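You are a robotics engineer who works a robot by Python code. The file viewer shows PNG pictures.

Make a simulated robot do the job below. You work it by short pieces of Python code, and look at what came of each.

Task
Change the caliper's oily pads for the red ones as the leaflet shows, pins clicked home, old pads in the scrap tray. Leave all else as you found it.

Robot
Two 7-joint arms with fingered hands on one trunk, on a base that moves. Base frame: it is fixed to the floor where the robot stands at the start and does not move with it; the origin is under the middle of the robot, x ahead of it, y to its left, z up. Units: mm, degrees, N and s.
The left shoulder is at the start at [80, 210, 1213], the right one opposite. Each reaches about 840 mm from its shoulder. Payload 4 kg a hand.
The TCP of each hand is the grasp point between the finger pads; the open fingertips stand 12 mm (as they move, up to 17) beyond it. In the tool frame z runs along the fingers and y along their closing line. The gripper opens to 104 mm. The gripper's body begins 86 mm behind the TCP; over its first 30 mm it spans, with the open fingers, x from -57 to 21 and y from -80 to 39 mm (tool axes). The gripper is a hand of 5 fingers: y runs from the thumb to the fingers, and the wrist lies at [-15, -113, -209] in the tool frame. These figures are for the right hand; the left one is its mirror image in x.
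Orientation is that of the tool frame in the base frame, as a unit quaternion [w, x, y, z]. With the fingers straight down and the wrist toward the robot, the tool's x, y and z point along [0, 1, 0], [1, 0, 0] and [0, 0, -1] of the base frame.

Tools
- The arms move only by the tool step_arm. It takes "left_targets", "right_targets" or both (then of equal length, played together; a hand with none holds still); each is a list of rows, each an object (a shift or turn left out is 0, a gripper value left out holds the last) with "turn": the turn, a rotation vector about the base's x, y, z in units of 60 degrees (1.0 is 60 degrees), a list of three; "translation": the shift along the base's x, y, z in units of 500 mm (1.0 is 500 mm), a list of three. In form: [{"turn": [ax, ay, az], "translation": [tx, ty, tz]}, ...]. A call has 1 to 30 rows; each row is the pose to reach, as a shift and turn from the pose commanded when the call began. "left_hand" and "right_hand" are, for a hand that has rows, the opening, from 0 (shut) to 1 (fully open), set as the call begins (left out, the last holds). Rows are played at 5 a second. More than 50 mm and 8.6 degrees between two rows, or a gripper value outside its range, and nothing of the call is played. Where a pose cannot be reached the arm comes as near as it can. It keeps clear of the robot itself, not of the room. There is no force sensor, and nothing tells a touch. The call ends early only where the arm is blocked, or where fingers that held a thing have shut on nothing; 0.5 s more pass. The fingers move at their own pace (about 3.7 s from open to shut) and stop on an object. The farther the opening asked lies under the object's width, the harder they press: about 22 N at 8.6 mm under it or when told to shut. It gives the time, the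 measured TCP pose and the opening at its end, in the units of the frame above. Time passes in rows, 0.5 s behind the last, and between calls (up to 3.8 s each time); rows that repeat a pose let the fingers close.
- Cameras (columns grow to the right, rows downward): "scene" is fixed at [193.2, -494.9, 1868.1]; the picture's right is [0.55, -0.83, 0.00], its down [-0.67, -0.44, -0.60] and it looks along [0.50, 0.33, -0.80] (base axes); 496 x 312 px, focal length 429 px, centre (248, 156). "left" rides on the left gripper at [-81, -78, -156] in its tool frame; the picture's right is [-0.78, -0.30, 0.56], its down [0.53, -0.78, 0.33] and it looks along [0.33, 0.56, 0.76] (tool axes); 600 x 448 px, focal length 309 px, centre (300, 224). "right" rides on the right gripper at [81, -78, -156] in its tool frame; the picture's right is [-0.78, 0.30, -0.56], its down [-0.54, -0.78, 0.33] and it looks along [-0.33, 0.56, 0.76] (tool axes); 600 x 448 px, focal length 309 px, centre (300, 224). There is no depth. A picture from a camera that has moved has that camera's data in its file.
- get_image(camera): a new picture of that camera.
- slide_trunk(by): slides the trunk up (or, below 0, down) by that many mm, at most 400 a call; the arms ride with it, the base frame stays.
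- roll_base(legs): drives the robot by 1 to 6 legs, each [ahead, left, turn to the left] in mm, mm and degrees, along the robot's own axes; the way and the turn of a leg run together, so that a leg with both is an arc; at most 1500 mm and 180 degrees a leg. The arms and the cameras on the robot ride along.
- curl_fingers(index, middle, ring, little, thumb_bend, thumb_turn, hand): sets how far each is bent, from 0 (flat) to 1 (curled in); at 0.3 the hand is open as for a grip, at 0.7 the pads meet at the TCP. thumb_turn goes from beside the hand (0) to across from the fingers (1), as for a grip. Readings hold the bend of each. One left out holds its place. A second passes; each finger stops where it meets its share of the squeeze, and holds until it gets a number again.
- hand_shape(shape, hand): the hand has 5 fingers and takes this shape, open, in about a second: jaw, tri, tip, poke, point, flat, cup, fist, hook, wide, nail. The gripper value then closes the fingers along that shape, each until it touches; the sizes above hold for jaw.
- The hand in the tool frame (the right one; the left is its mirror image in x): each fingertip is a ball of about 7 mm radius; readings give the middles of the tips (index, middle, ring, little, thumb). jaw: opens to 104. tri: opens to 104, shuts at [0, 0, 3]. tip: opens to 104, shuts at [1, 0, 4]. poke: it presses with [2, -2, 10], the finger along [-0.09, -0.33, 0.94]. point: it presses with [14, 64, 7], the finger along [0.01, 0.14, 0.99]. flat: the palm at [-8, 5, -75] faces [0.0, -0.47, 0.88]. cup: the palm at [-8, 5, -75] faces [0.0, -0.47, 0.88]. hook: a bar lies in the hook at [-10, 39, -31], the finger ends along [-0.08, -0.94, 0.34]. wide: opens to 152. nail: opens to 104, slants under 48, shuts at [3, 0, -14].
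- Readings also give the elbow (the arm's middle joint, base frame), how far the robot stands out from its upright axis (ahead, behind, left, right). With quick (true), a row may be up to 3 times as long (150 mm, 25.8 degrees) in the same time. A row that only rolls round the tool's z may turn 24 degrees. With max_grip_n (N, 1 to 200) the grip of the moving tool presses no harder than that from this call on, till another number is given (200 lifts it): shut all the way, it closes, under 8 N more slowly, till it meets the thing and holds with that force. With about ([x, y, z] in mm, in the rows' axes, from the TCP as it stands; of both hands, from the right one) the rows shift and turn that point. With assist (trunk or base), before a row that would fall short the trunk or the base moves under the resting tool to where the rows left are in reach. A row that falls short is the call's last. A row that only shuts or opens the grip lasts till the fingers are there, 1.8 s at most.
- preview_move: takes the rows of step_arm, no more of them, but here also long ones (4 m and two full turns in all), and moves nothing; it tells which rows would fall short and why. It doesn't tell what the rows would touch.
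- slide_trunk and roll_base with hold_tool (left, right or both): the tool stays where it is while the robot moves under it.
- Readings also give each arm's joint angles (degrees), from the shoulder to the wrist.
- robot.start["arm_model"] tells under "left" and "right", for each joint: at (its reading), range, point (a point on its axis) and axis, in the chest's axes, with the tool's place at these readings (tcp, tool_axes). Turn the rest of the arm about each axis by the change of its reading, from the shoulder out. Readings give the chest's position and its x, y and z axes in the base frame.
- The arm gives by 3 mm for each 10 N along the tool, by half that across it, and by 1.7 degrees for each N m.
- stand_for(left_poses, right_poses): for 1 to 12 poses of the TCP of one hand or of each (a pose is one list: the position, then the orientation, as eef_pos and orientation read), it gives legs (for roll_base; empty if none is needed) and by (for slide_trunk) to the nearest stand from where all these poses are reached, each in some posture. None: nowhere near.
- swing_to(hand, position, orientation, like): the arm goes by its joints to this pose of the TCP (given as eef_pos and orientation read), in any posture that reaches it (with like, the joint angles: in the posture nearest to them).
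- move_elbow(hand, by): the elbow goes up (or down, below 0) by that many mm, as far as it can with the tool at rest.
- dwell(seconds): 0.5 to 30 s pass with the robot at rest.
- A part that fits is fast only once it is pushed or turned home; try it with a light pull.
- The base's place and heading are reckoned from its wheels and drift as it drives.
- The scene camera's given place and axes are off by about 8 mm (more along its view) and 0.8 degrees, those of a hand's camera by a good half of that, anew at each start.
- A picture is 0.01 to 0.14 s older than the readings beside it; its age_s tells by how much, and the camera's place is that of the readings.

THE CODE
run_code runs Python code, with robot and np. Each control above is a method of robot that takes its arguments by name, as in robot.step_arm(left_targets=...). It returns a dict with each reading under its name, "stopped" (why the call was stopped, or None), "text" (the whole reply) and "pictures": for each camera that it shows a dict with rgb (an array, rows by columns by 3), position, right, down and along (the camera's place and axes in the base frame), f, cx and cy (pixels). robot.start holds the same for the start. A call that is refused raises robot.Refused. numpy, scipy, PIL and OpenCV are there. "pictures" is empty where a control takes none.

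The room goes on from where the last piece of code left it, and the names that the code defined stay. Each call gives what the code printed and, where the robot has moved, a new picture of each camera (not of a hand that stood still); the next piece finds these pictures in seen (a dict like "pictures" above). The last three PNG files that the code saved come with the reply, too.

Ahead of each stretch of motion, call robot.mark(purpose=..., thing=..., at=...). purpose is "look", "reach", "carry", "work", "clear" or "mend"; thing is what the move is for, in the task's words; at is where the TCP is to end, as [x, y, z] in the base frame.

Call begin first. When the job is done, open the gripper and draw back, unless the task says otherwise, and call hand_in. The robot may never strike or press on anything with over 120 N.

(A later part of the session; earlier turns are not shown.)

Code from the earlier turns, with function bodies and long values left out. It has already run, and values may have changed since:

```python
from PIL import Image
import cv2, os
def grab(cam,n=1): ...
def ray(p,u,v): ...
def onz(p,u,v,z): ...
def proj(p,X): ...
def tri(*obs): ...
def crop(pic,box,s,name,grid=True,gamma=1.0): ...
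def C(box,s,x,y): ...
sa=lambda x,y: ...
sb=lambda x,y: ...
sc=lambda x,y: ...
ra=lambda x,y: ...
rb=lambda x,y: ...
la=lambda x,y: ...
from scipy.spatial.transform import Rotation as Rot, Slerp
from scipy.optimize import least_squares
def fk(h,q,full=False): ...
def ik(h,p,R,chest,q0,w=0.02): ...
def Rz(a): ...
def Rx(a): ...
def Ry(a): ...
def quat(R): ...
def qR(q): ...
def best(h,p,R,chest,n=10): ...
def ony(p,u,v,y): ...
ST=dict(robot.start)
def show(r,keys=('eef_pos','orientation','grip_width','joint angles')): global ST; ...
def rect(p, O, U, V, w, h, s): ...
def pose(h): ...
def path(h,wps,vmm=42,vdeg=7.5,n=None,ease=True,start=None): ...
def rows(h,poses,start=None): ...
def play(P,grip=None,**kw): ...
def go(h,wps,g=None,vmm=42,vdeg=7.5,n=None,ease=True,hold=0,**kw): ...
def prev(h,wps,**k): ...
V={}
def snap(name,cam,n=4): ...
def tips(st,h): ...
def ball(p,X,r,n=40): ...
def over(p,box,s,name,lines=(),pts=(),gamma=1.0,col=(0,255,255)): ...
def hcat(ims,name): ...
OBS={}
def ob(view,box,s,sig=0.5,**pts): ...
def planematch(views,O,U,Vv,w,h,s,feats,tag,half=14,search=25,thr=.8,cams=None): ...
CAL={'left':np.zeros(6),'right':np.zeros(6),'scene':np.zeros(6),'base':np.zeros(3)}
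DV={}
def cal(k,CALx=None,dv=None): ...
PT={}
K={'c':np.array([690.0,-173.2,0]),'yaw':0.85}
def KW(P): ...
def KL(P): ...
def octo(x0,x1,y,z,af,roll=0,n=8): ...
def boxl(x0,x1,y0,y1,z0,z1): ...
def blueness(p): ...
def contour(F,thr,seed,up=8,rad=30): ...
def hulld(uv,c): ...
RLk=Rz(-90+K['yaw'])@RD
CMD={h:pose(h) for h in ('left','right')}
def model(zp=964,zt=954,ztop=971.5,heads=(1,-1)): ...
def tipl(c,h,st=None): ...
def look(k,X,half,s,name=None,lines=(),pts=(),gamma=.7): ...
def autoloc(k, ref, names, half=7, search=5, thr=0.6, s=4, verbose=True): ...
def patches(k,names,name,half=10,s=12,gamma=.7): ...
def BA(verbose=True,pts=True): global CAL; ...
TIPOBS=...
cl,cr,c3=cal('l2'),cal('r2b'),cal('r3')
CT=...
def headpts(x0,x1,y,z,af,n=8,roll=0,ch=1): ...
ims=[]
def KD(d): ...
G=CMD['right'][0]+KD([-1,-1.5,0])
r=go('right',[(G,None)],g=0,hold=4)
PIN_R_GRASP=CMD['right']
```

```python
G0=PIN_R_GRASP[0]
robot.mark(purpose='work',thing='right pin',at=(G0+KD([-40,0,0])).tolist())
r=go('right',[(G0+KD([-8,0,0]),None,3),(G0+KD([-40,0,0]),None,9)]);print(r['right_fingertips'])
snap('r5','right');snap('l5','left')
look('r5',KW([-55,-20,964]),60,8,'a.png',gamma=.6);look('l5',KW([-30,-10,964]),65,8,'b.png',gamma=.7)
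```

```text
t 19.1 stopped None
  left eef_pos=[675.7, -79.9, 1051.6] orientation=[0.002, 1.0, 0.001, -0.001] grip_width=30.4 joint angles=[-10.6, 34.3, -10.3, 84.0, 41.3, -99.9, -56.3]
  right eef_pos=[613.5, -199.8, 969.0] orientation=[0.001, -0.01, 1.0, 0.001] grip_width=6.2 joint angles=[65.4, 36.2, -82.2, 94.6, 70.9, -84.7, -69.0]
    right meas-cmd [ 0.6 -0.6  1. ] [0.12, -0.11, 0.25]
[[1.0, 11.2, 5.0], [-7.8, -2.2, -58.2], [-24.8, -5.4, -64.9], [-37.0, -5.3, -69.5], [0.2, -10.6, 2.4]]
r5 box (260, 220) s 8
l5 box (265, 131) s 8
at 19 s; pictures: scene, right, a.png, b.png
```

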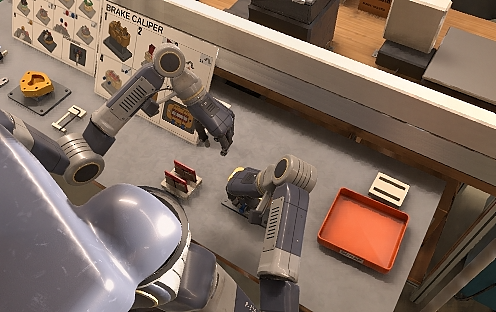

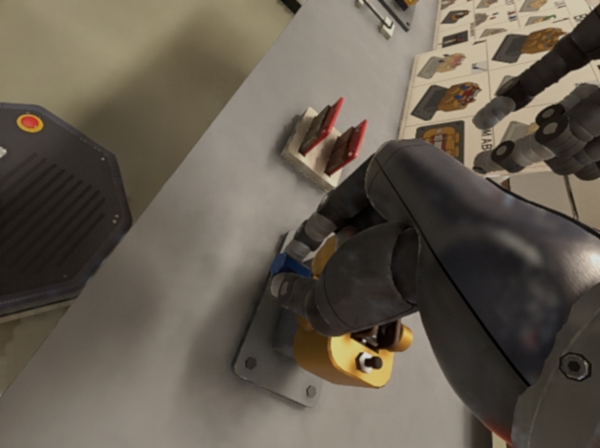

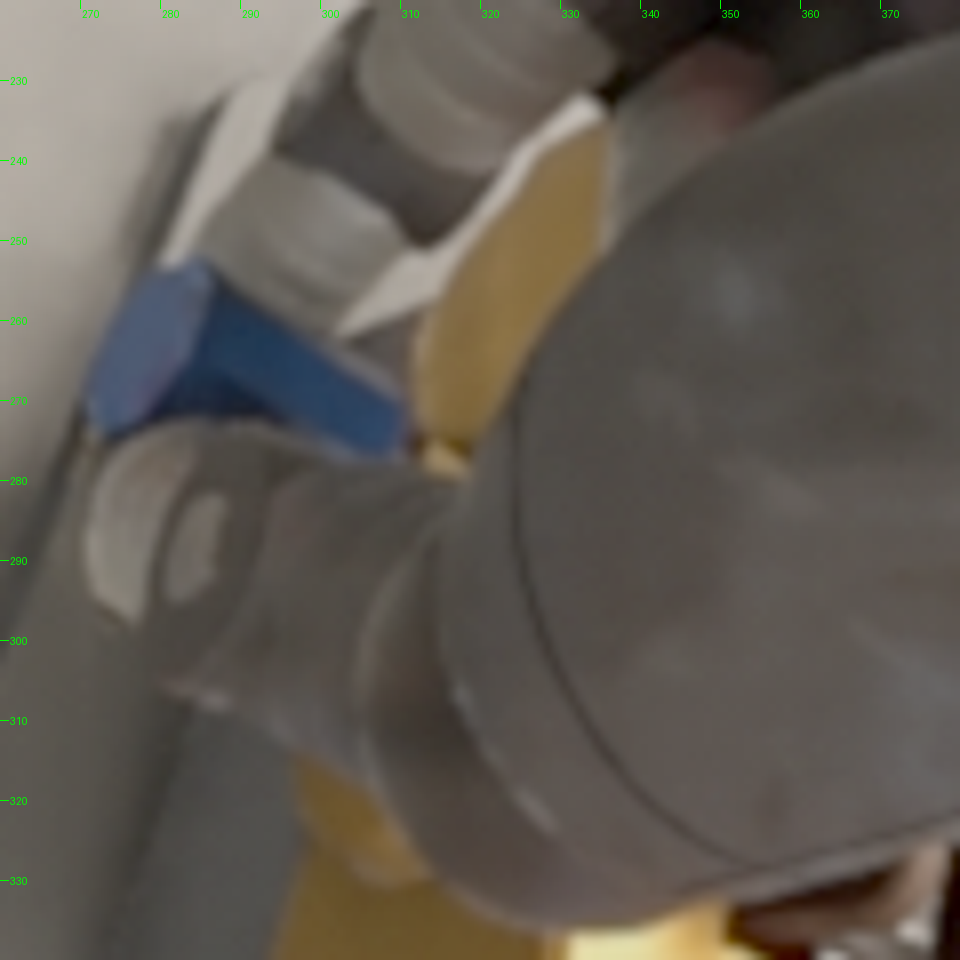

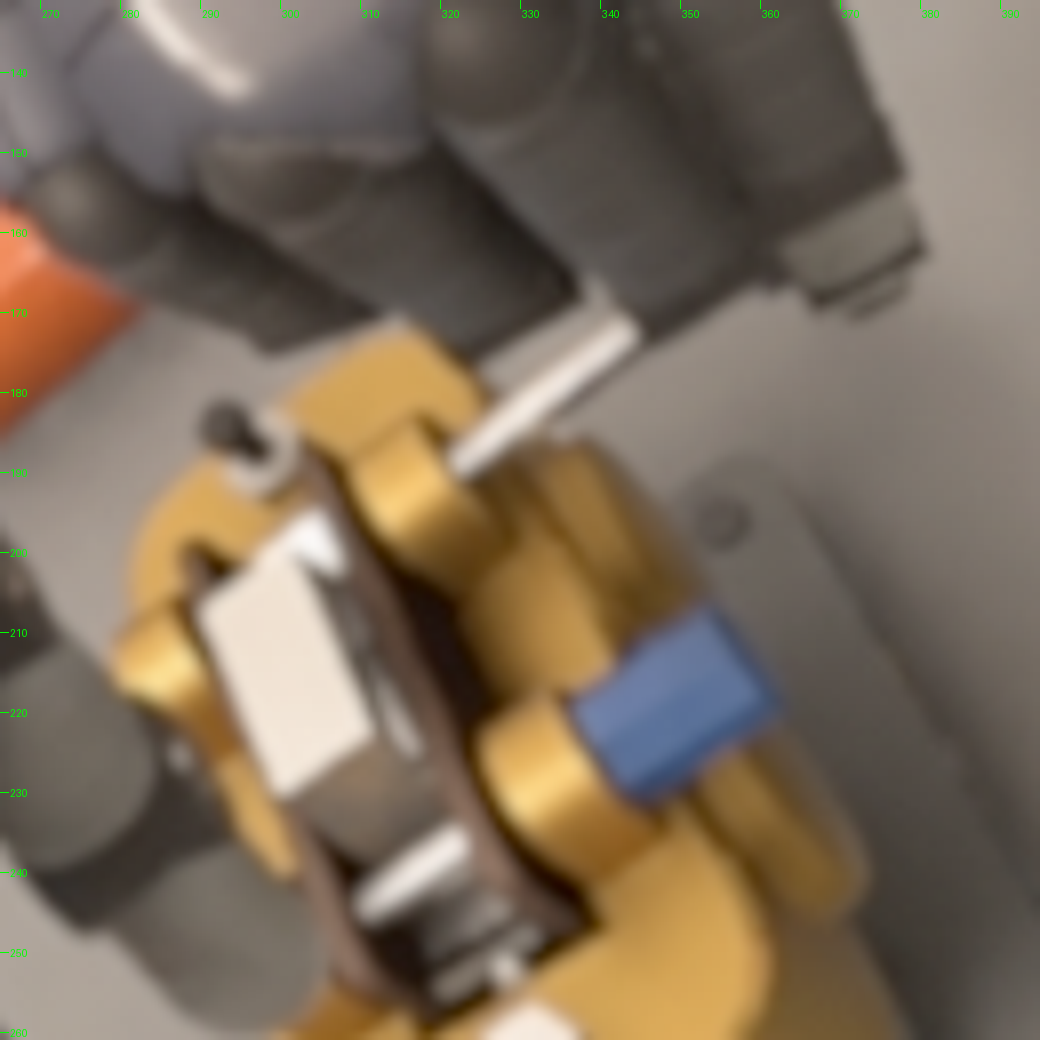

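```python
robot.mark(purpose='work',thing='right pin',at=(G0+KD([-64,0,0])).tolist())
r=go('right',[(G0+KD([-64,0,0]),None,9)])
snap('r6','right');snap('l6','left')
look('l6',KW([-45,-15,964]),50,10,'a.png',gamma=.7)
def locv(k,ref,names,thr=.75,**kw):
    DV.pop(k,None);autoloc(k,ref,names,thr=thr,verbose=False,**kw)
    o=[(PT[n],OBS[(k,n)]) for n in names if (k,n) in OBS];X=np.array([a for a,b in o]);uv=np.array([b[:2] for a,b in o])
    s=least_squares(lambda d:np.r_[(proj(cal(k,CAL,d),X)-uv).ravel()/.3,d/([.7]*3+[.13]*3)],np.zeros(6),loss='soft_l1',f_scale=2)
    DV[k]=s.x;print(k,'loc',len(o),'pts rms %.2f'%(.3*np.sqrt((s.fun[:-6]**2).mean())),s.x.round(2).tolist())
LN=['b_nr','b_fl','b_nl','hex','h_fr','h_nr','sn_nr','sf_nr','nip']
for k in ('l4','l5','l6'):locv(k,'l2',LN)
for k in ('r4','r5','r6'):locv(k,'r3',['b_nr','b_fr','h_fr','h_nl','sn_nr','sf_nr'])
def hp(a):
    g=a.astype(np.float32).mean(2);return cv2.GaussianBlur(g,(0,0),1.5)-cv2.GaussianBlur(g,(0,0),7)
for a,b,x1,y1,w,h in (('r3','r6',600,-230,90,70),('r2b','r6',600,-230,90,70),('r2b','l2',610,-200,120,80),('r3','l2',600,-30,120,70),('r2b','r3',600,-30,150,70)):
    zs=np.arange(846,868,.5);sc_=[]
    for z in zs:
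        A,B=[hp(rect(cal(k),[x1,y1,z],[0,-1,0],[-1,0,0],w,h,1))[5:-5,5:-5] for k in (a,b)];sc_.append(np.corrcoef(A.ravel(),B.ravel())[0,1])
    print(a,b,zs[np.argmax(sc_)],round(max(sc_),2))
look('r6',KW([-20,-50,900]),65,8,'b.png',[KW(a) for a in boxl(-43,43,-73,73,856,861)],gamma=.6)
```

```text
t 20.4 stopped None
  left eef_pos=[676.0, -79.8, 1051.6] orientation=[0.002, 1.0, 0.001, -0.001] grip_width=30.4 joint angles=[-10.6, 34.3, -10.3, 84.1, 41.3, -99.9, -56.3]
  right eef_pos=[590.5, -200.5, 969.6] orientation=[0.001, -0.01, 1.0, 0.001] grip_width=6.2 joint angles=[72.2, 33.4, -86.5, 99.5, 68.6, -86.4, -68.9]
    right meas-cmd [ 1.6 -0.9  1.6] [0.12, -0.11, 0.25]
l6 box (291, 133) s 10
l4 loc 8 pts rms 0.17 [0.41, -0.18, -0.35, -0.03, -0.08, 0.05]
l5 loc 9 pts rms 0.18 [0.26, -0.18, 0.03, -0.02, -0.05, 0.03]
l6 loc 9 pts rms 0.14 [0.38, -0.14, -0.33, -0.02, -0.07, 0.01]
r4 loc 6 pts rms 0.21 [-0.37, 0.51, 0.04, 0.05, 0.09, 0.14]
r5 loc 6 pts rms 0.36 [0.3, 0.08, 0.52, -0.03, -0.09, 0.18]
r6 loc 5 pts rms 0.62 [-0.7, -0.08, 0.49, 0.07, 0.04, 0.09]
r3 r6 847.0 0.08
r2b r6 857.5 0.25
r2b l2 850.5 0.75
r3 l2 853.5 0.83
r2b r3 867.5 0.84
r6 box (248, 298) s 8
at 20 s; pictures: scene, right, a.png, b.png
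```

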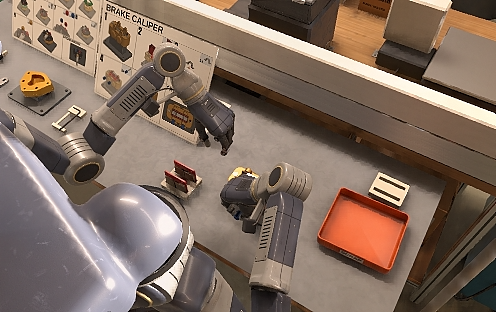

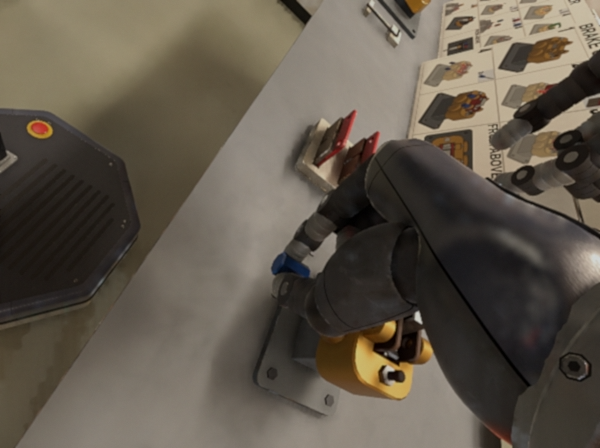

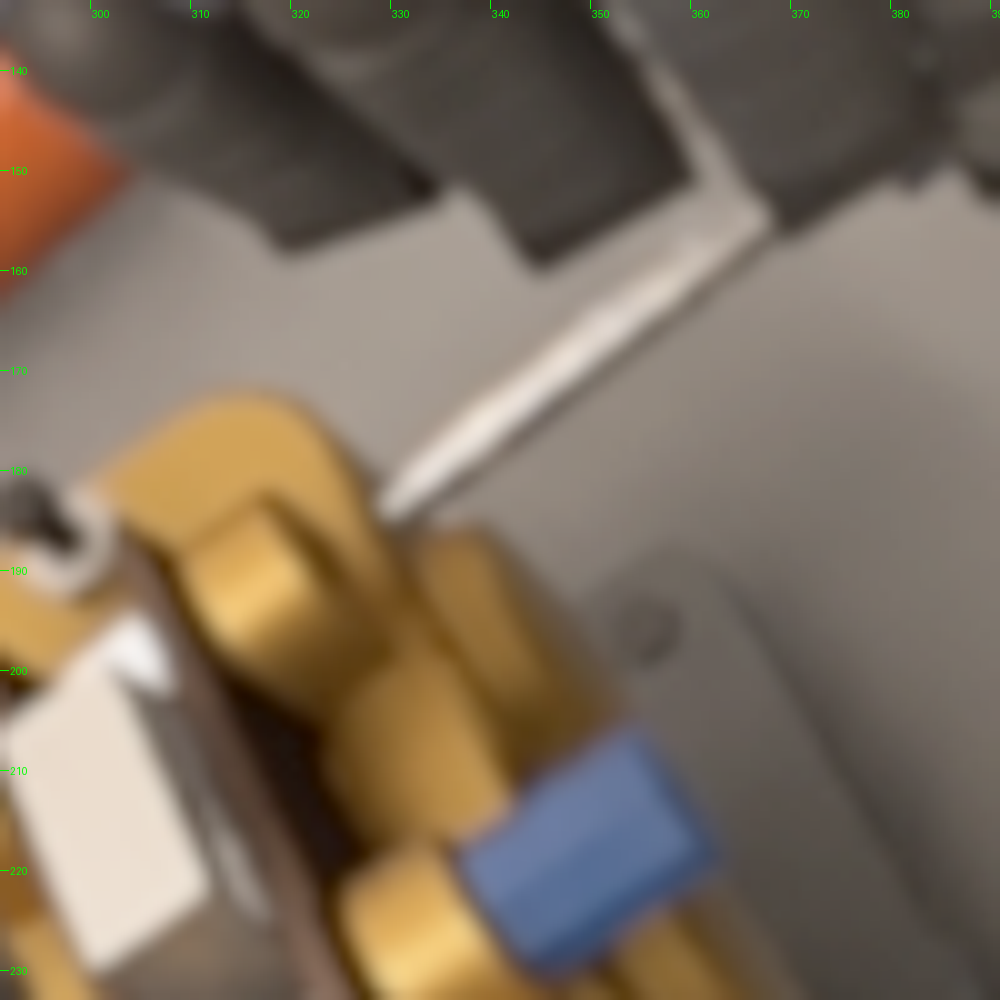

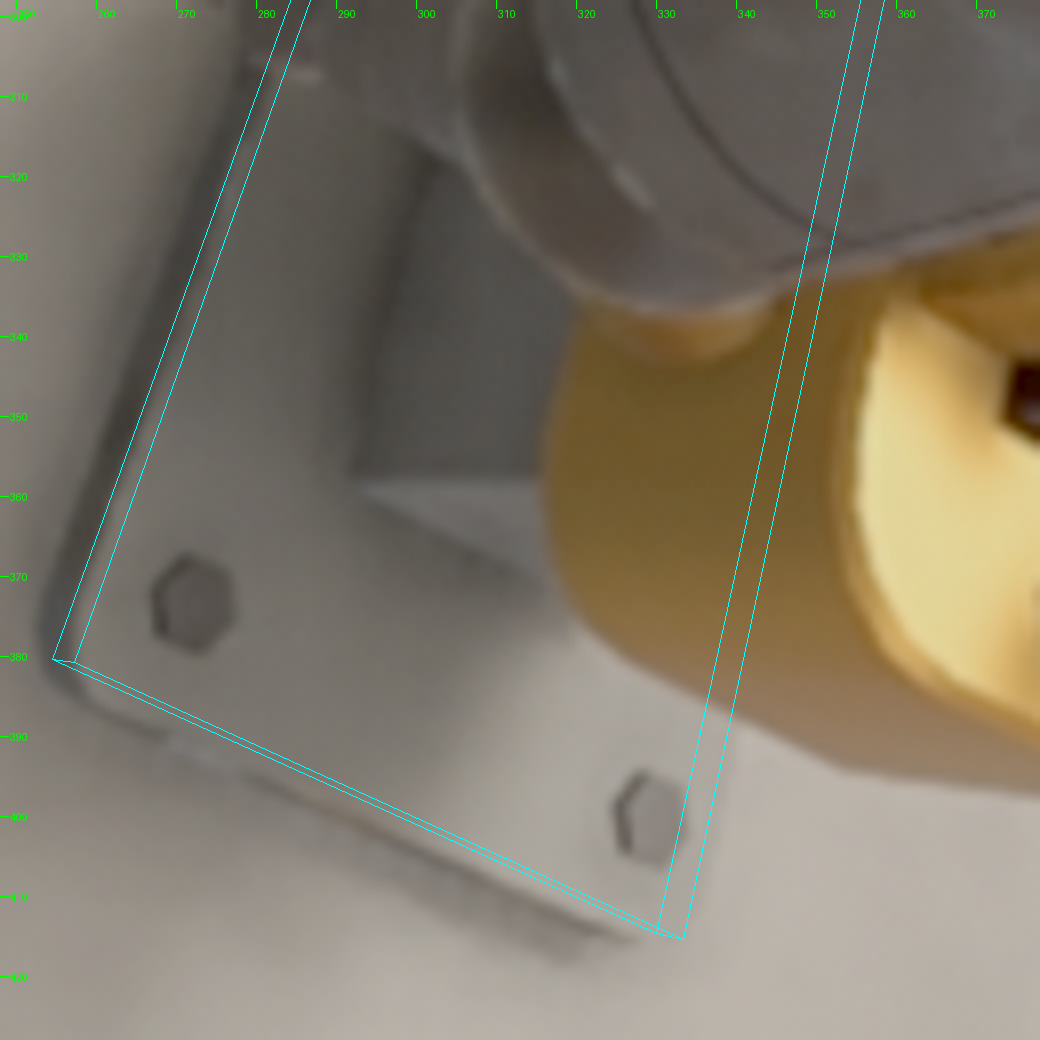

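```python
ims=[]
for k in ('r2b','l2','r3','l0','l1'):
    a=rect(cal(k),[820,150,854],[0,-1,0],[-1,0,0],520,320,1.2);h_=hp(a);ims.append(np.clip(128+h_*40,0,255).astype(np.uint8))
ims.append(ims[0]*0)
Image.fromarray(np.vstack([np.hstack(ims[i:i+2]) for i in (0,2,4)])).save('a.png')
hcat([crop(V['l2'],(322,0,352,30),14,'/tmp/x.jpg'),crop(V['r1'],(90,345,120,375),14,'/tmp/x.jpg'),crop(V['r0'],(207,230,237,260),14,'/tmp/x.jpg')],'b.png')
```

```text
at 20 s; pictures: a.png, b.png
```

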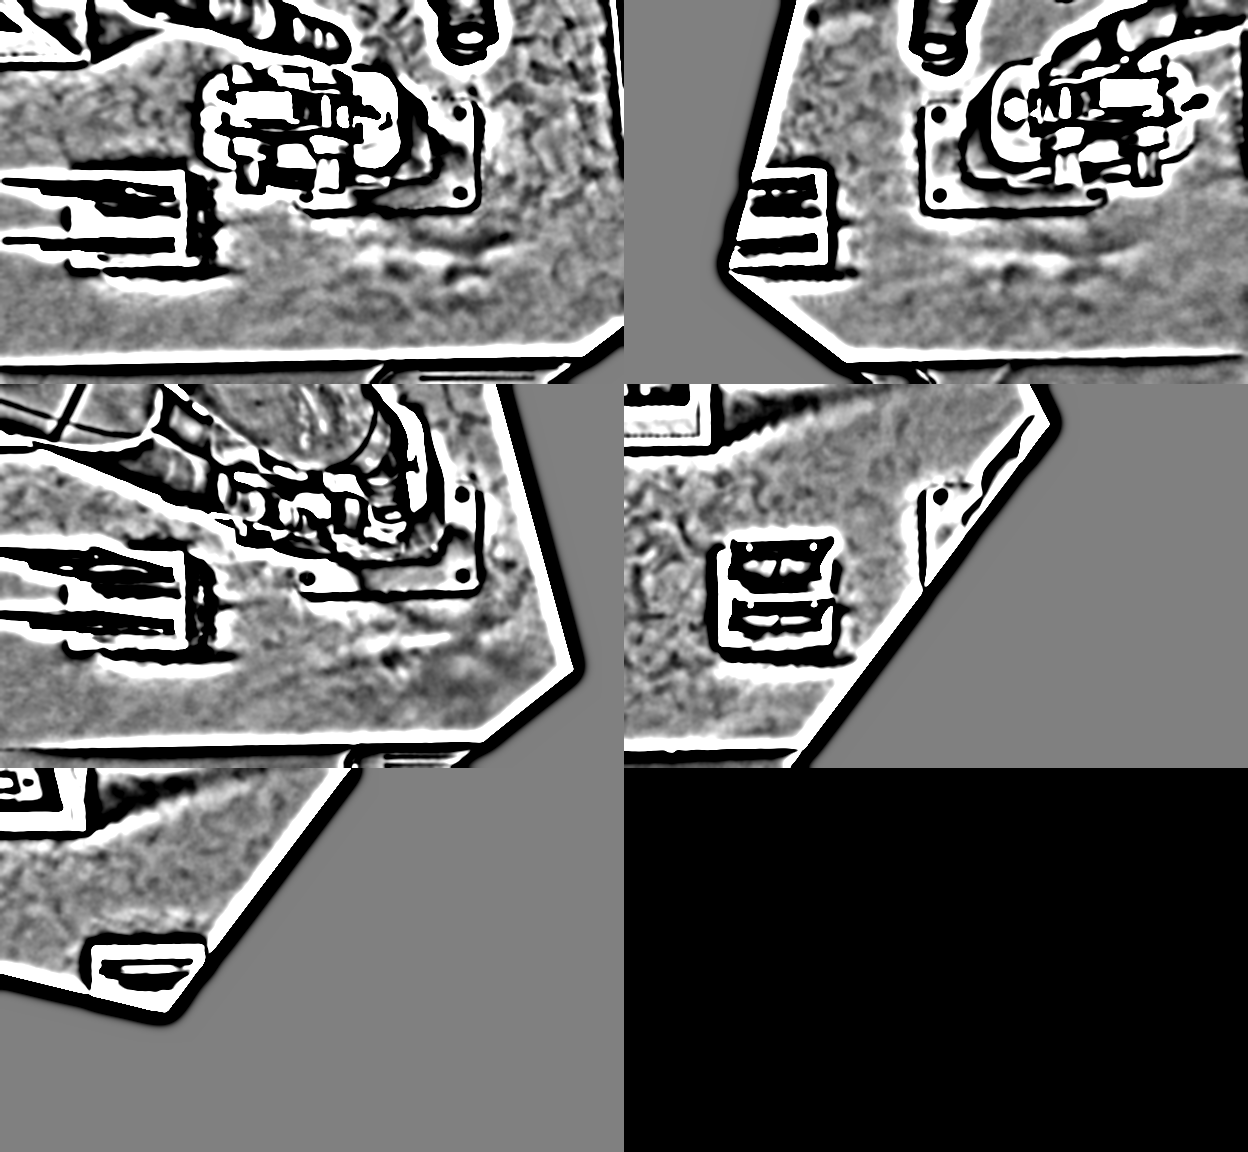

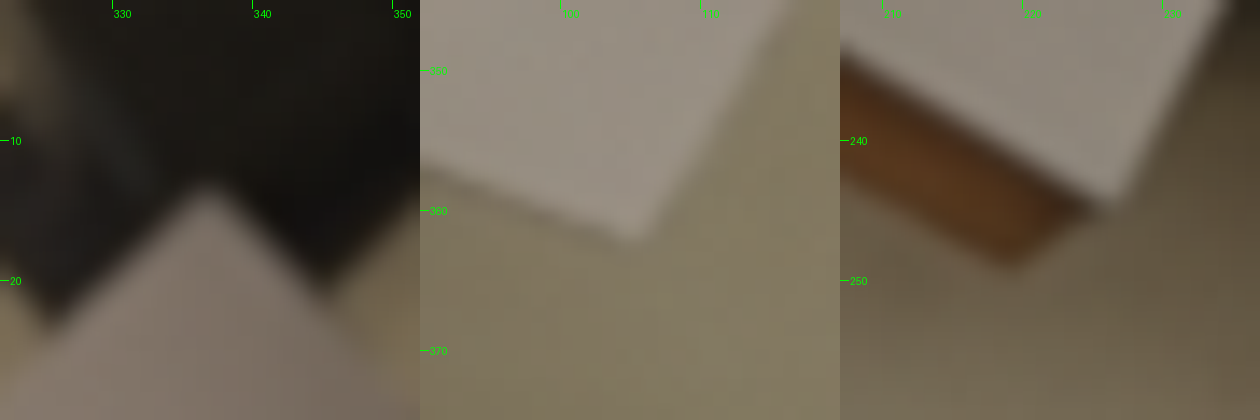

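```python
ob('l2',(322,0),14,tc=(210,178));ob('r1',(90,345),14,tc=(640-420,245));ob('r0',(207,230),14,tc=(1117-840,212))
print(tri(*[(cal(k),)+OBS[(k,'tc')][:2] for k in ('l2','r1','r0')]))
for a,b,x1,y1,w,h in (('r2b','l2',630,-160,110,90),('r2b','l2',610,-240,80,70),('r3','l2',590,-70,90,50),('r2b','l2',750,20,35,50),('r2b','l0',750,130,130,50),('r2b','l1',750,130,130,50),('r3','l1',735,100,80,35),('r2b','l2',605,20,80,20)):
    zs=np.arange(846,868,.5);sc_=[]
    for z in zs:
        A,B=[hp(rect(cal(k),[x1+15,y1+15,z],[0,-1,0],[-1,0,0],w+30,h+30,1))[15:-15,15:-15] for k in (a,b)];sc_.append(np.corrcoef(A.ravel(),B.ravel())[0,1])
    print(a,b,zs[np.argmax(sc_)],round(max(sc_),2))
L=[KW(a) for a in boxl(-45,45,-75,75,854,860)]
over(cal('r0'),(0,0,120,80),9,'a.png',L,gamma=.7)
```

```text
(array([ 526.2, -606.6,  851.7]), [1.0, 1.8, 1.0])
r2b l2 849.0 0.81
r2b l2 850.5 0.75
r3 l2 851.5 0.69
r2b l2 858.0 0.27
r2b l0 851.5 0.76
r2b l1 851.5 0.82
r3 l1 850.5 -0.19
r2b l2 857.0 0.93
at 20 s; pictures: a.png
```

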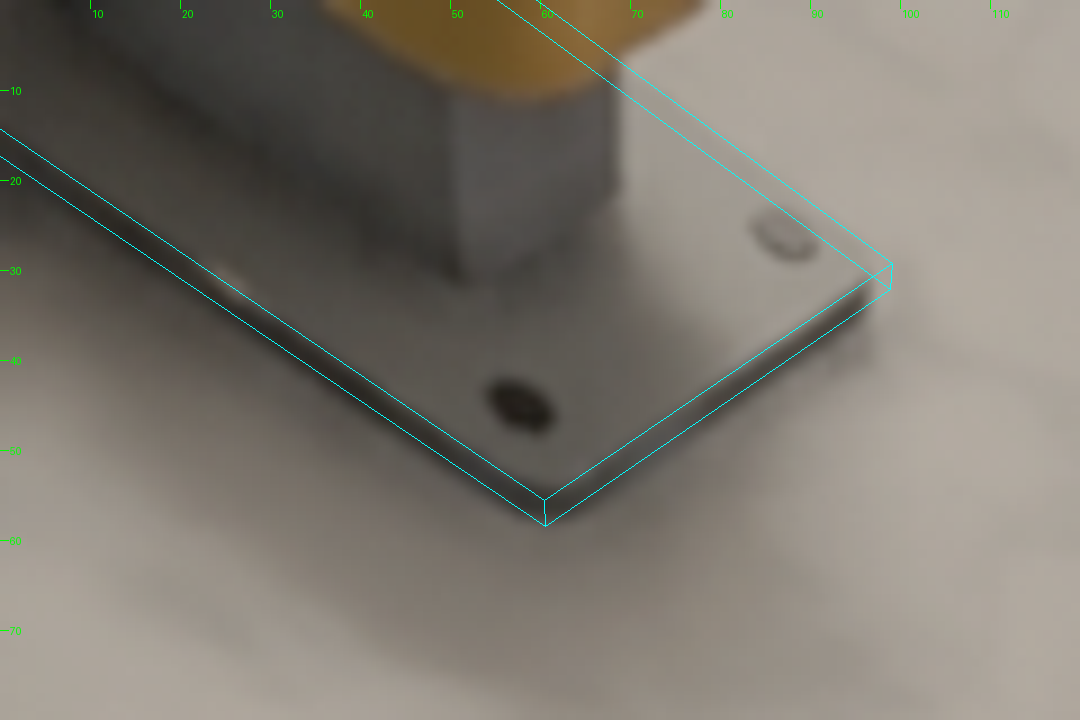

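```python
ZT=853.
PINSPOT=np.array([580,-315,865.5])
W=[([582,-270,945],None,35),(PINSPOT+[0,0,18],None,30),(PINSPOT,None,8)]
prev('right',W)
robot.mark(purpose='carry',thing='right pin',at=PINSPOT.tolist())
r=go('right',W);print(r['right_fingertips'])
snap('r7','right');snap('l7','left');locv('l7','l2',LN)
look('r7',PINSPOT,60,8,'a.png',gamma=.6);look('l7',PINSPOT+[20,0,0],45,10,'b.png',tipl(cal('l7'),'right'),gamma=.7)
```

```text
every row is in reach
right fingertips at the last pose, as now bent (base frame): [[580.0, -304.0, 862.0], [589.0, -317.0, 924.0], [606.0, -319.0, 931.0], [618.0, -320.0, 936.0], [580.0, -326.0, 863.0]]
t 22.6 stopped None
  left eef_pos=[676.0, -80.1, 1051.6] orientation=[0.002, 1.0, 0.001, -0.001] grip_width=30.4 joint angles=[-10.6, 34.2, -10.3, 84.0, 41.3, -99.8, -56.4]
  right eef_pos=[579.7, -314.6, 864.4] orientation=[0.001, -0.011, 1.0, 0.002] grip_width=6.3 joint angles=[85.2, 33.2, -89.7, 77.6, 71.2, -83.7, -98.9]
    right meas-cmd [-0.3  0.4 -1.1] [0.23, -0.11, 0.36]
[[1.0, 11.2, 5.0], [-7.8, -2.2, -58.2], [-24.8, -5.4, -64.9], [-37.0, -5.3, -69.5], [1.1, -11.9, 3.3]]
l7 loc 9 pts rms 0.13 [0.49, -0.18, -0.29, -0.02, -0.07, 0.03]
r7 box (231, 207) s 8
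l7 box (321, 85) s 10
at 23 s; pictures: scene, right, a.png, b.png
```

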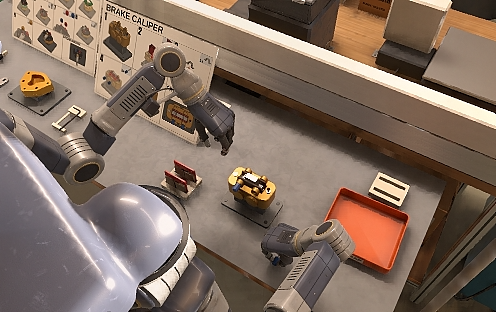

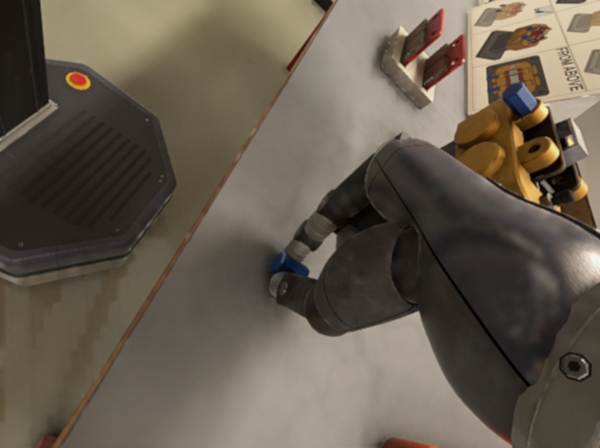

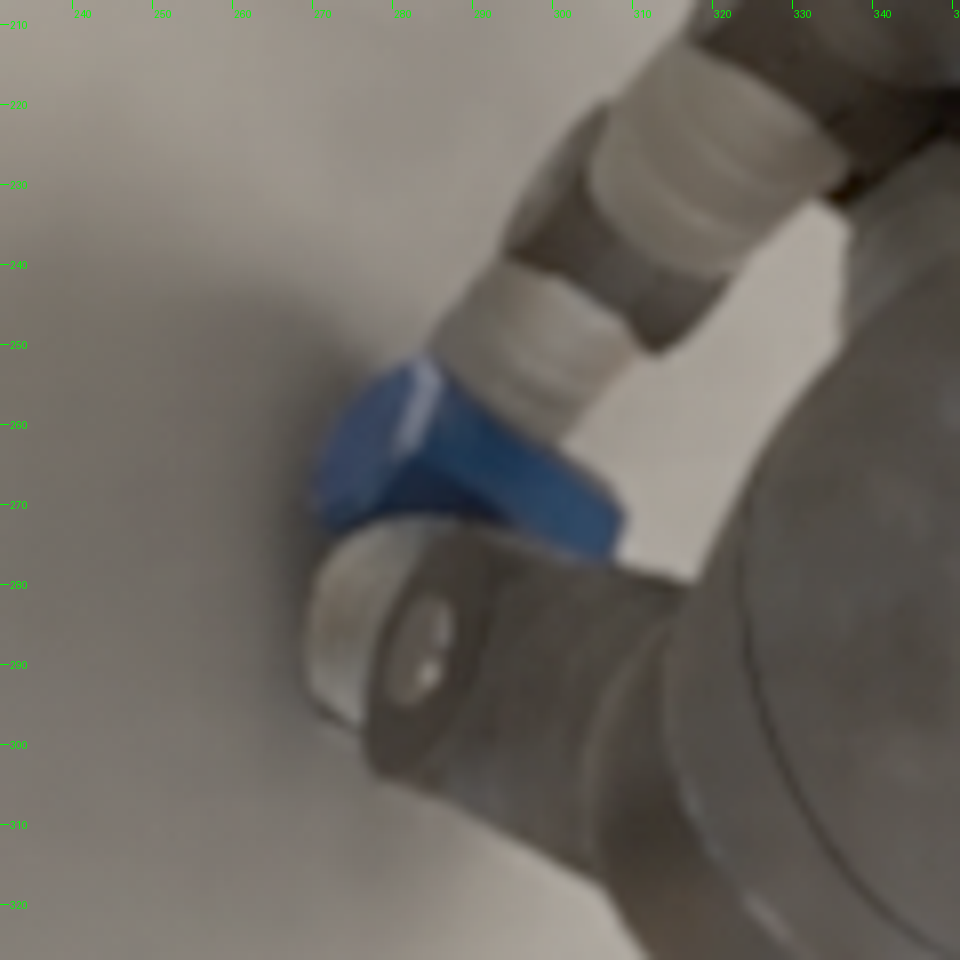

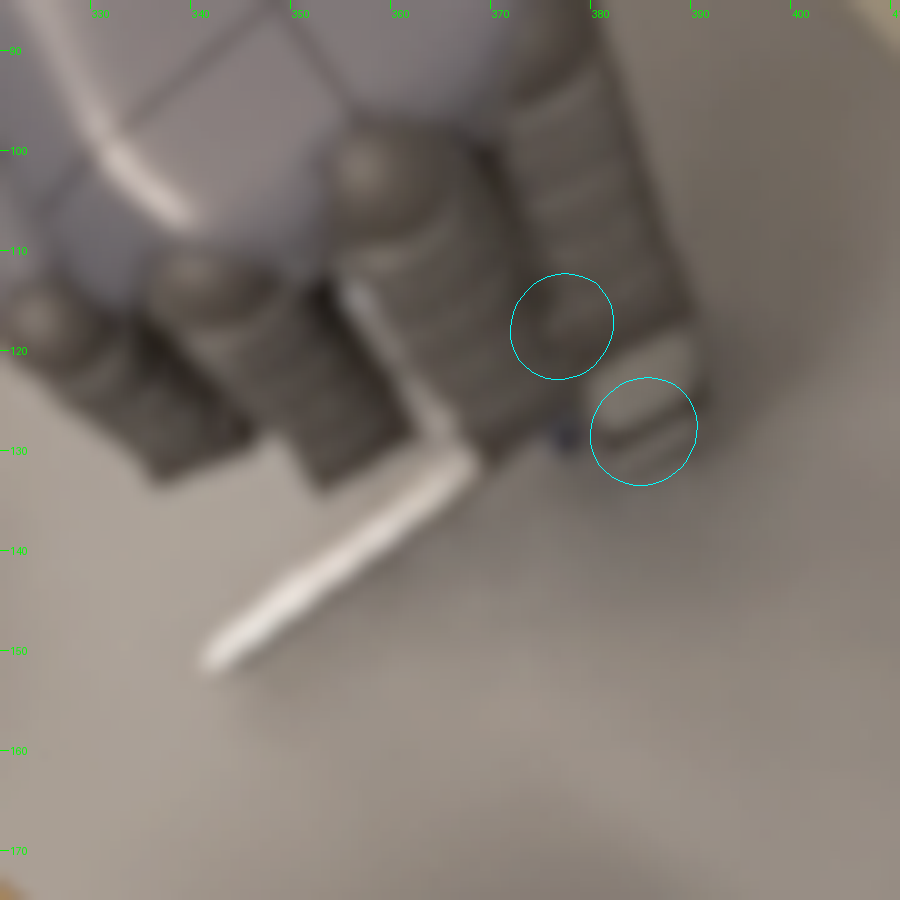

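```python
crop(V['r7'],(450,70,600,220),7,'c.png',gamma=.7)
RW=np.array([668,-295,1015.])
robot.mark(purpose='clear',thing='right pin',at=RW.tolist())
p=[CMD['right']]*3+path('right',[(PINSPOT+[0,0,25],None,15),([615,-308,975],None),(RW,None)])
r=play({'right':p},{'right':42})
snap('l8','left');locv('l8','l2',LN)
GL=KW([-36,23,967.7])-np.array([0.,0.,0.3])
robot.mark(purpose='reach',thing='left pin',at=GL.tolist())
r=go('left',[(GL+[0,8,40],RLk),(GL,RLk,18)],g=26)
snap('r8','right');snap('l9','left')
locv('r8','r2b',['b_nr','b_fr','h_fr','h_nl','sn_nr','sf_nr','nip','c_fr']);locv('l9','l2',['b_nr','b_fl','b_nl','h_fr','h_nr'])
look('l8',PINSPOT+[20,0,0],45,10,'b.png',gamma=.7)
def model(zp=964,zt=954,ztop=971.5,heads=(1,-1)):
    L=[]
    for sg in (1,-1):
        if sg in heads:L+=octo(-44.5,-25.5,sg*23.3-.3,zp,12.5)[:2]
        L+=boxl(sg*9.5,sg*13.5,-35,35,zt,ztop)[1:2]
    return [KW(a) for a in L]
look('l9',KW([-30,15,964]),60,8,'a.png',model()+tipl(cal('l9'),'left'),gamma=.6)
def tcpv(k):
    # TCP from the picture's (corrected) camera pose
    p=V[k];t,R=p['tcp'];d=DV.get(k,np.zeros(6));Q=Rot.from_rotvec(np.radians(d[3:])).as_matrix()
    return p['position']+d[:3]+Q@(t-p['position']),Q@R
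print(KL(tcpv('l9')[0]),KL(CMD['left'][0]))
```

```text
t 26.2 stopped None
  left eef_pos=[675.4, -81.3, 1051.9] orientation=[0.002, 1.0, 0.001, -0.001] grip_width=30.4 joint angles=[-10.6, 34.2, -10.3, 84.2, 41.3, -99.9, -56.3]
  right eef_pos=[669.7, -292.9, 1016.6] orientation=[0.0, -0.009, 1.0, 0.001] grip_width=41.6 joint angles=[61.4, 51.0, -71.6, 81.3, 84.7, -91.1, -77.8]
    right meas-cmd [1.7 2.1 1.6] [0.11, 0.0, 0.13]
l8 loc 9 pts rms 0.14 [0.57, -0.04, -0.08, -0.01, -0.05, -0.0]
t 28.4 stopped None
  left eef_pos=[649.7, -149.9, 966.2] orientation=[-0.005, 1.0, 0.009, 0.001] grip_width=24.1 joint angles=[-19.0, 28.2, -14.2, 76.0, 36.7, -81.8, -54.7]
  right eef_pos=[670.0, -292.9, 1016.2] orientation=[0.001, -0.011, 1.0, 0.002] grip_width=41.6 joint angles=[61.4, 51.0, -71.6, 81.3, 84.7, -91.1, -77.8]
    left meas-cmd [-3.4  0.9 -1.2] [0.57, -0.11, 0.13]
r8 loc 5 pts rms 0.19 [-0.1, 0.36, 0.19, 0.06, -0.0, 0.03]
l9 loc 3 pts rms 0.22 [0.62, 0.2, 0.16, -0.02, -0.06, 0.05]
l8 box (321, 85) s 10
l9 box (229, 215) s 8
[-38.6  24.1 966.5] [-36.   23.  967.4]
at 28 s; pictures: scene, right, left, c.png, b.png, a.png
```

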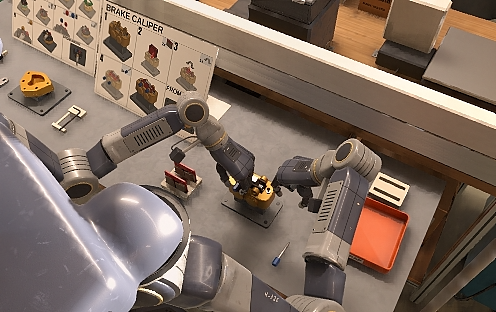

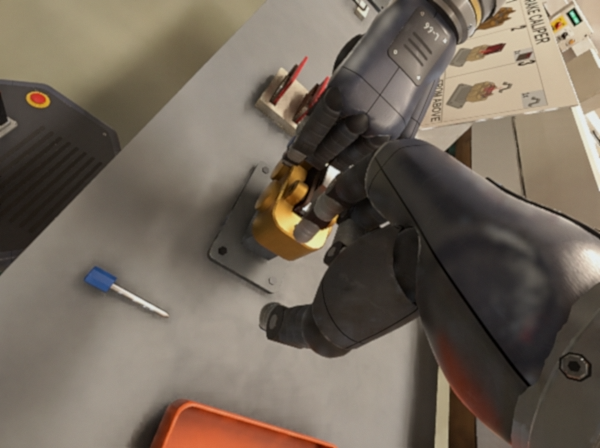

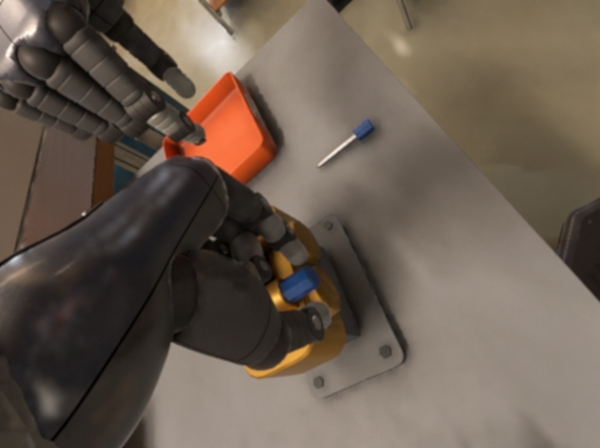

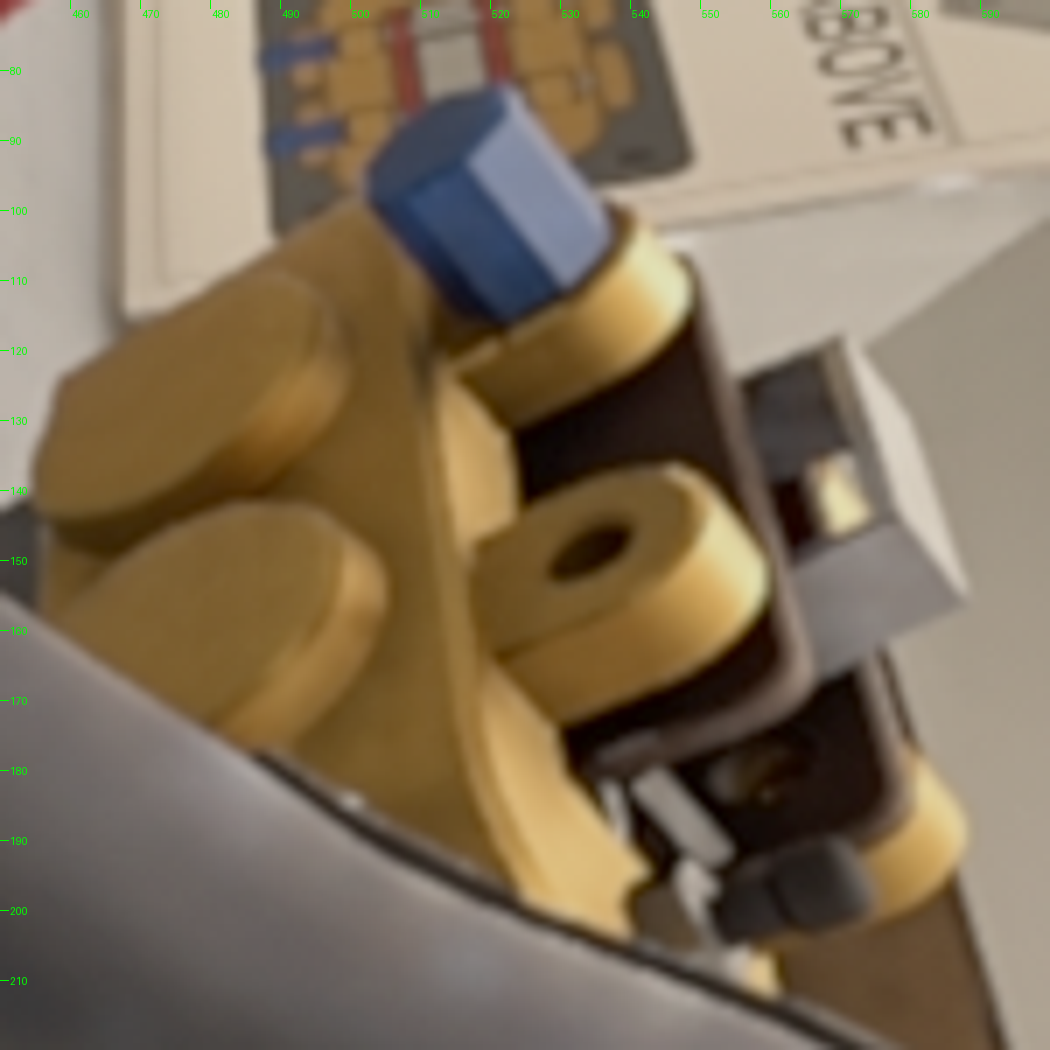

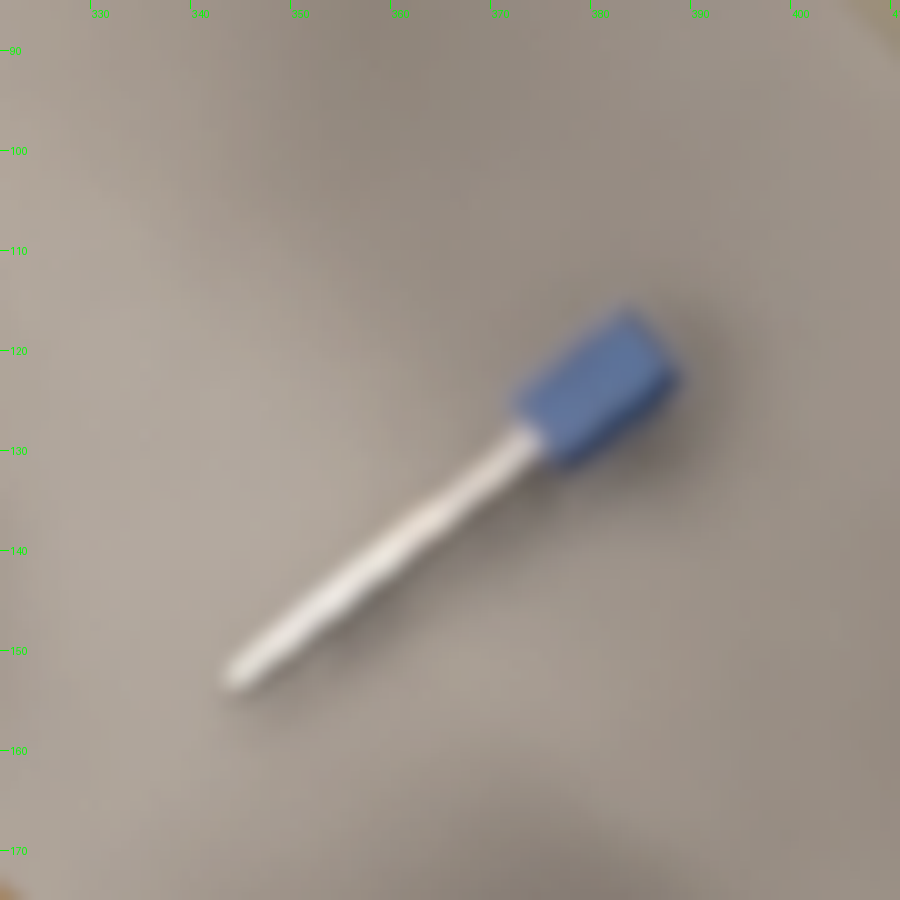

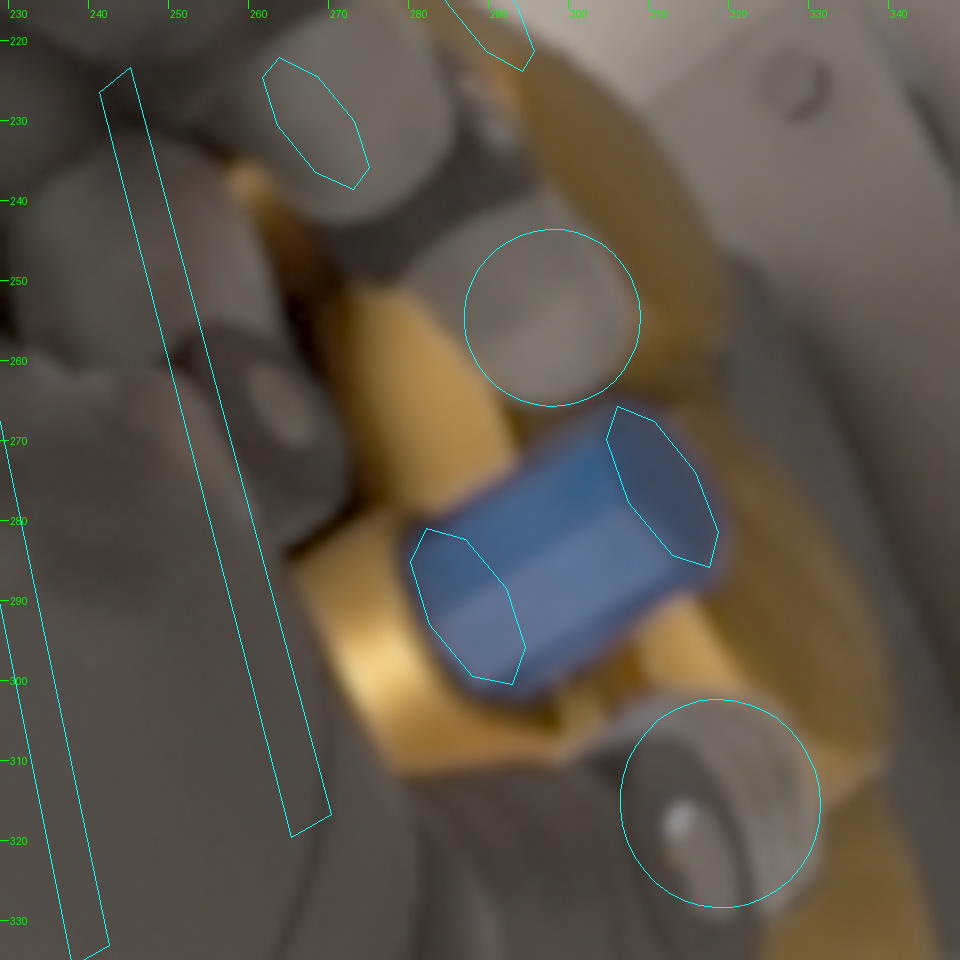

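```python
G=CMD['left'][0]+KD([2.8,-1,0.8])
robot.mark(purpose='reach',thing='left pin',at=G.tolist())
r=go('left',[(G,None)],g=0,hold=4);print(r['left_fingertips'])
PIN_L_GRASP=CMD['left']
snap('l10','left');locv('l10','l9',['b_nr','b_fl','b_nl'])
look('l10',KW([-30,15,964]),50,9,'a.png',model()+tipl(cal('l10'),'left'),gamma=.6)
print(KL(tcpv('l10')[0]),KL(CMD['left'][0]))
```

```text
t 29.9 stopped None
  left eef_pos=[653.3, -149.8, 968.9] orientation=[-0.004, 1.0, 0.01, 0.001] grip_width=6.0 joint angles=[-19.0, 28.8, -14.2, 75.4, 36.8, -81.8, -54.7]
  right eef_pos=[670.0, -292.9, 1016.2] orientation=[0.001, -0.011, 1.0, 0.002] grip_width=41.6 joint angles=[61.4, 50.9, -71.6, 81.3, 84.7, -91.1, -77.8]
    left meas-cmd [-2.7  1.9  0.7] [0.46, -0.11, 0.25]
[[-1.3, 11.4, 4.8], [8.9, -3.0, -52.1], [25.2, -6.6, -59.3], [36.1, -8.4, -66.4], [0.2, -10.9, 3.0]]
l10 loc 3 pts rms 0.20 [-0.04, 0.11, 1.02, -0.07, -0.03, 0.01]
l10 box (245, 224) s 9
[-35.8  23.9 970.1] [-33.2  22.  968.2]
at 30 s; pictures: scene, left, a.png
```

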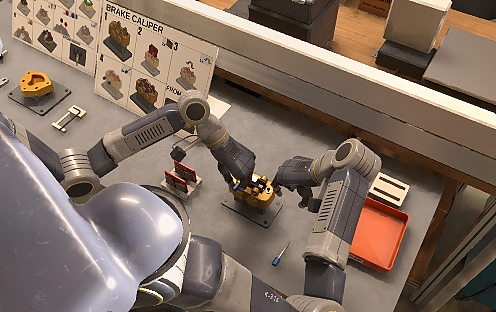

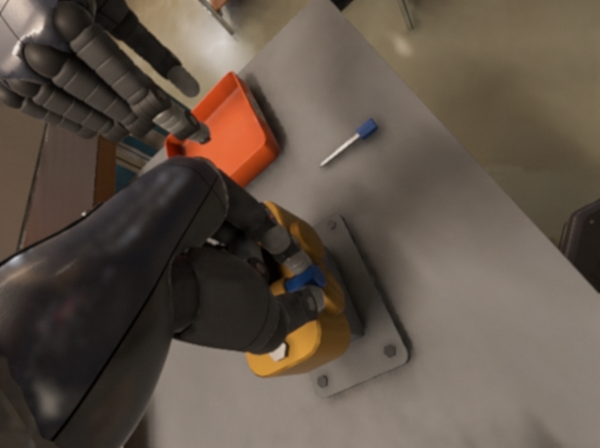

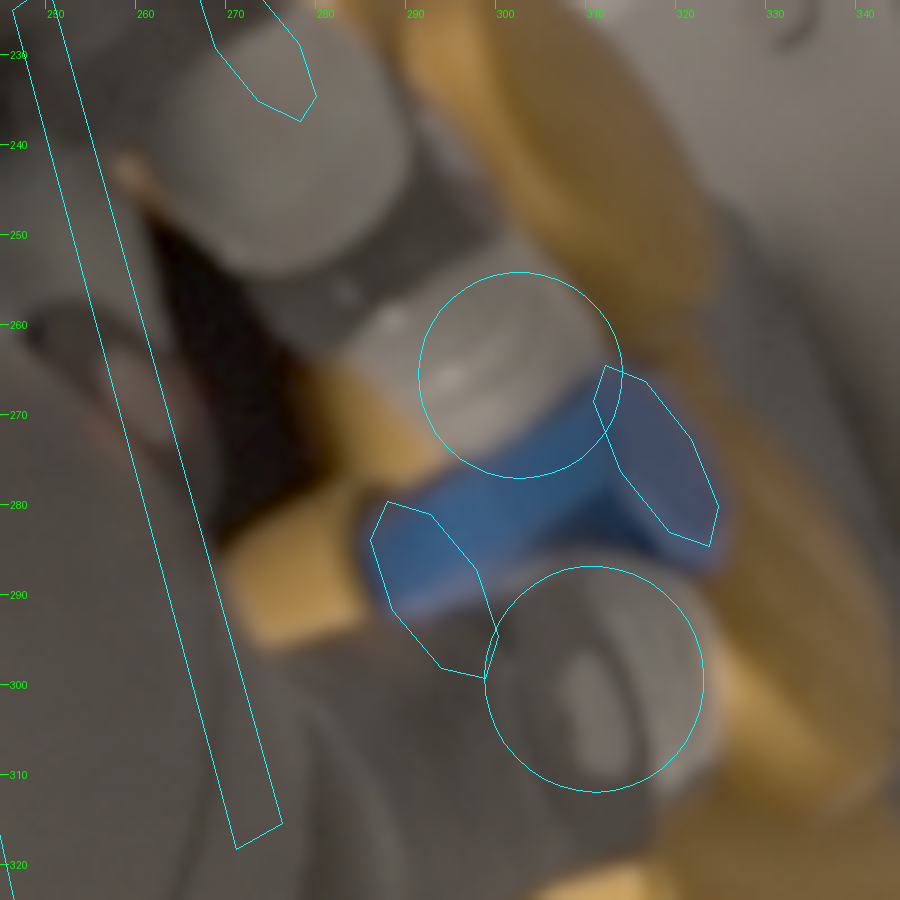

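```python
GL0=PIN_L_GRASP[0]
robot.mark(purpose='work',thing='left pin',at=(GL0+KD([-64,0,0])).tolist())
r=go('left',[(GL0+KD([-8,0,0]),None,3),(GL0+KD([-64,0,0]),None,9)]);print(r['left_fingertips'])
snap('r11','right',6);snap('l11','left')
locv('r11','r8',['b_nr','b_fr','b_nl','h_nl','sn_nr','nip','pn_l']);locv('l11','l9',['b_nr','b_fl','b_nl'])
ax=[KW([[-95,23,964],[-20,23,964]])]
look('r11',KW([-45,15,964]),50,10,'a.png',ax,gamma=.7);look('l11',KW([-80,20,964]),60,8,'b.png',ax,gamma=.6)
print(KL(tcpv('l11')[0]),KL(CMD['left'][0]))
```

```text
t 32.5 stopped None
  left eef_pos=[588.5, -152.0, 967.5] orientation=[-0.001, 1.0, 0.007, -0.001] grip_width=5.9 joint angles=[-20.7, 18.9, -16.1, 88.5, 33.8, -82.8, -49.4]
  right eef_pos=[669.6, -293.0, 1016.4] orientation=[0.001, -0.01, 1.0, 0.002] grip_width=41.6 joint angles=[61.4, 51.0, -71.6, 81.2, 84.7, -91.1, -77.8]
    left meas-cmd [-3.5  0.8 -0.7] [0.11, 0.12, -0.1]
[[-1.3, 11.4, 4.8], [8.5, -1.7, -58.8], [25.1, -3.4, -66.0], [37.2, -5.3, -71.3], [0.2, -10.9, 3.0]]
r11 loc 4 pts rms 0.18 [0.03, 0.29, 0.25, 0.08, -0.0, 0.04]
l11 loc 2 pts rms 0.24 [0.42, -0.13, -0.12, -0.02, -0.01, -0.02]
r11 box (238, 97) s 10
l11 box (218, 233) s 8
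[-100.2   22.6  967.4] [-97.2  22.  968.2]
at 33 s; pictures: scene, left, a.png, b.png
```

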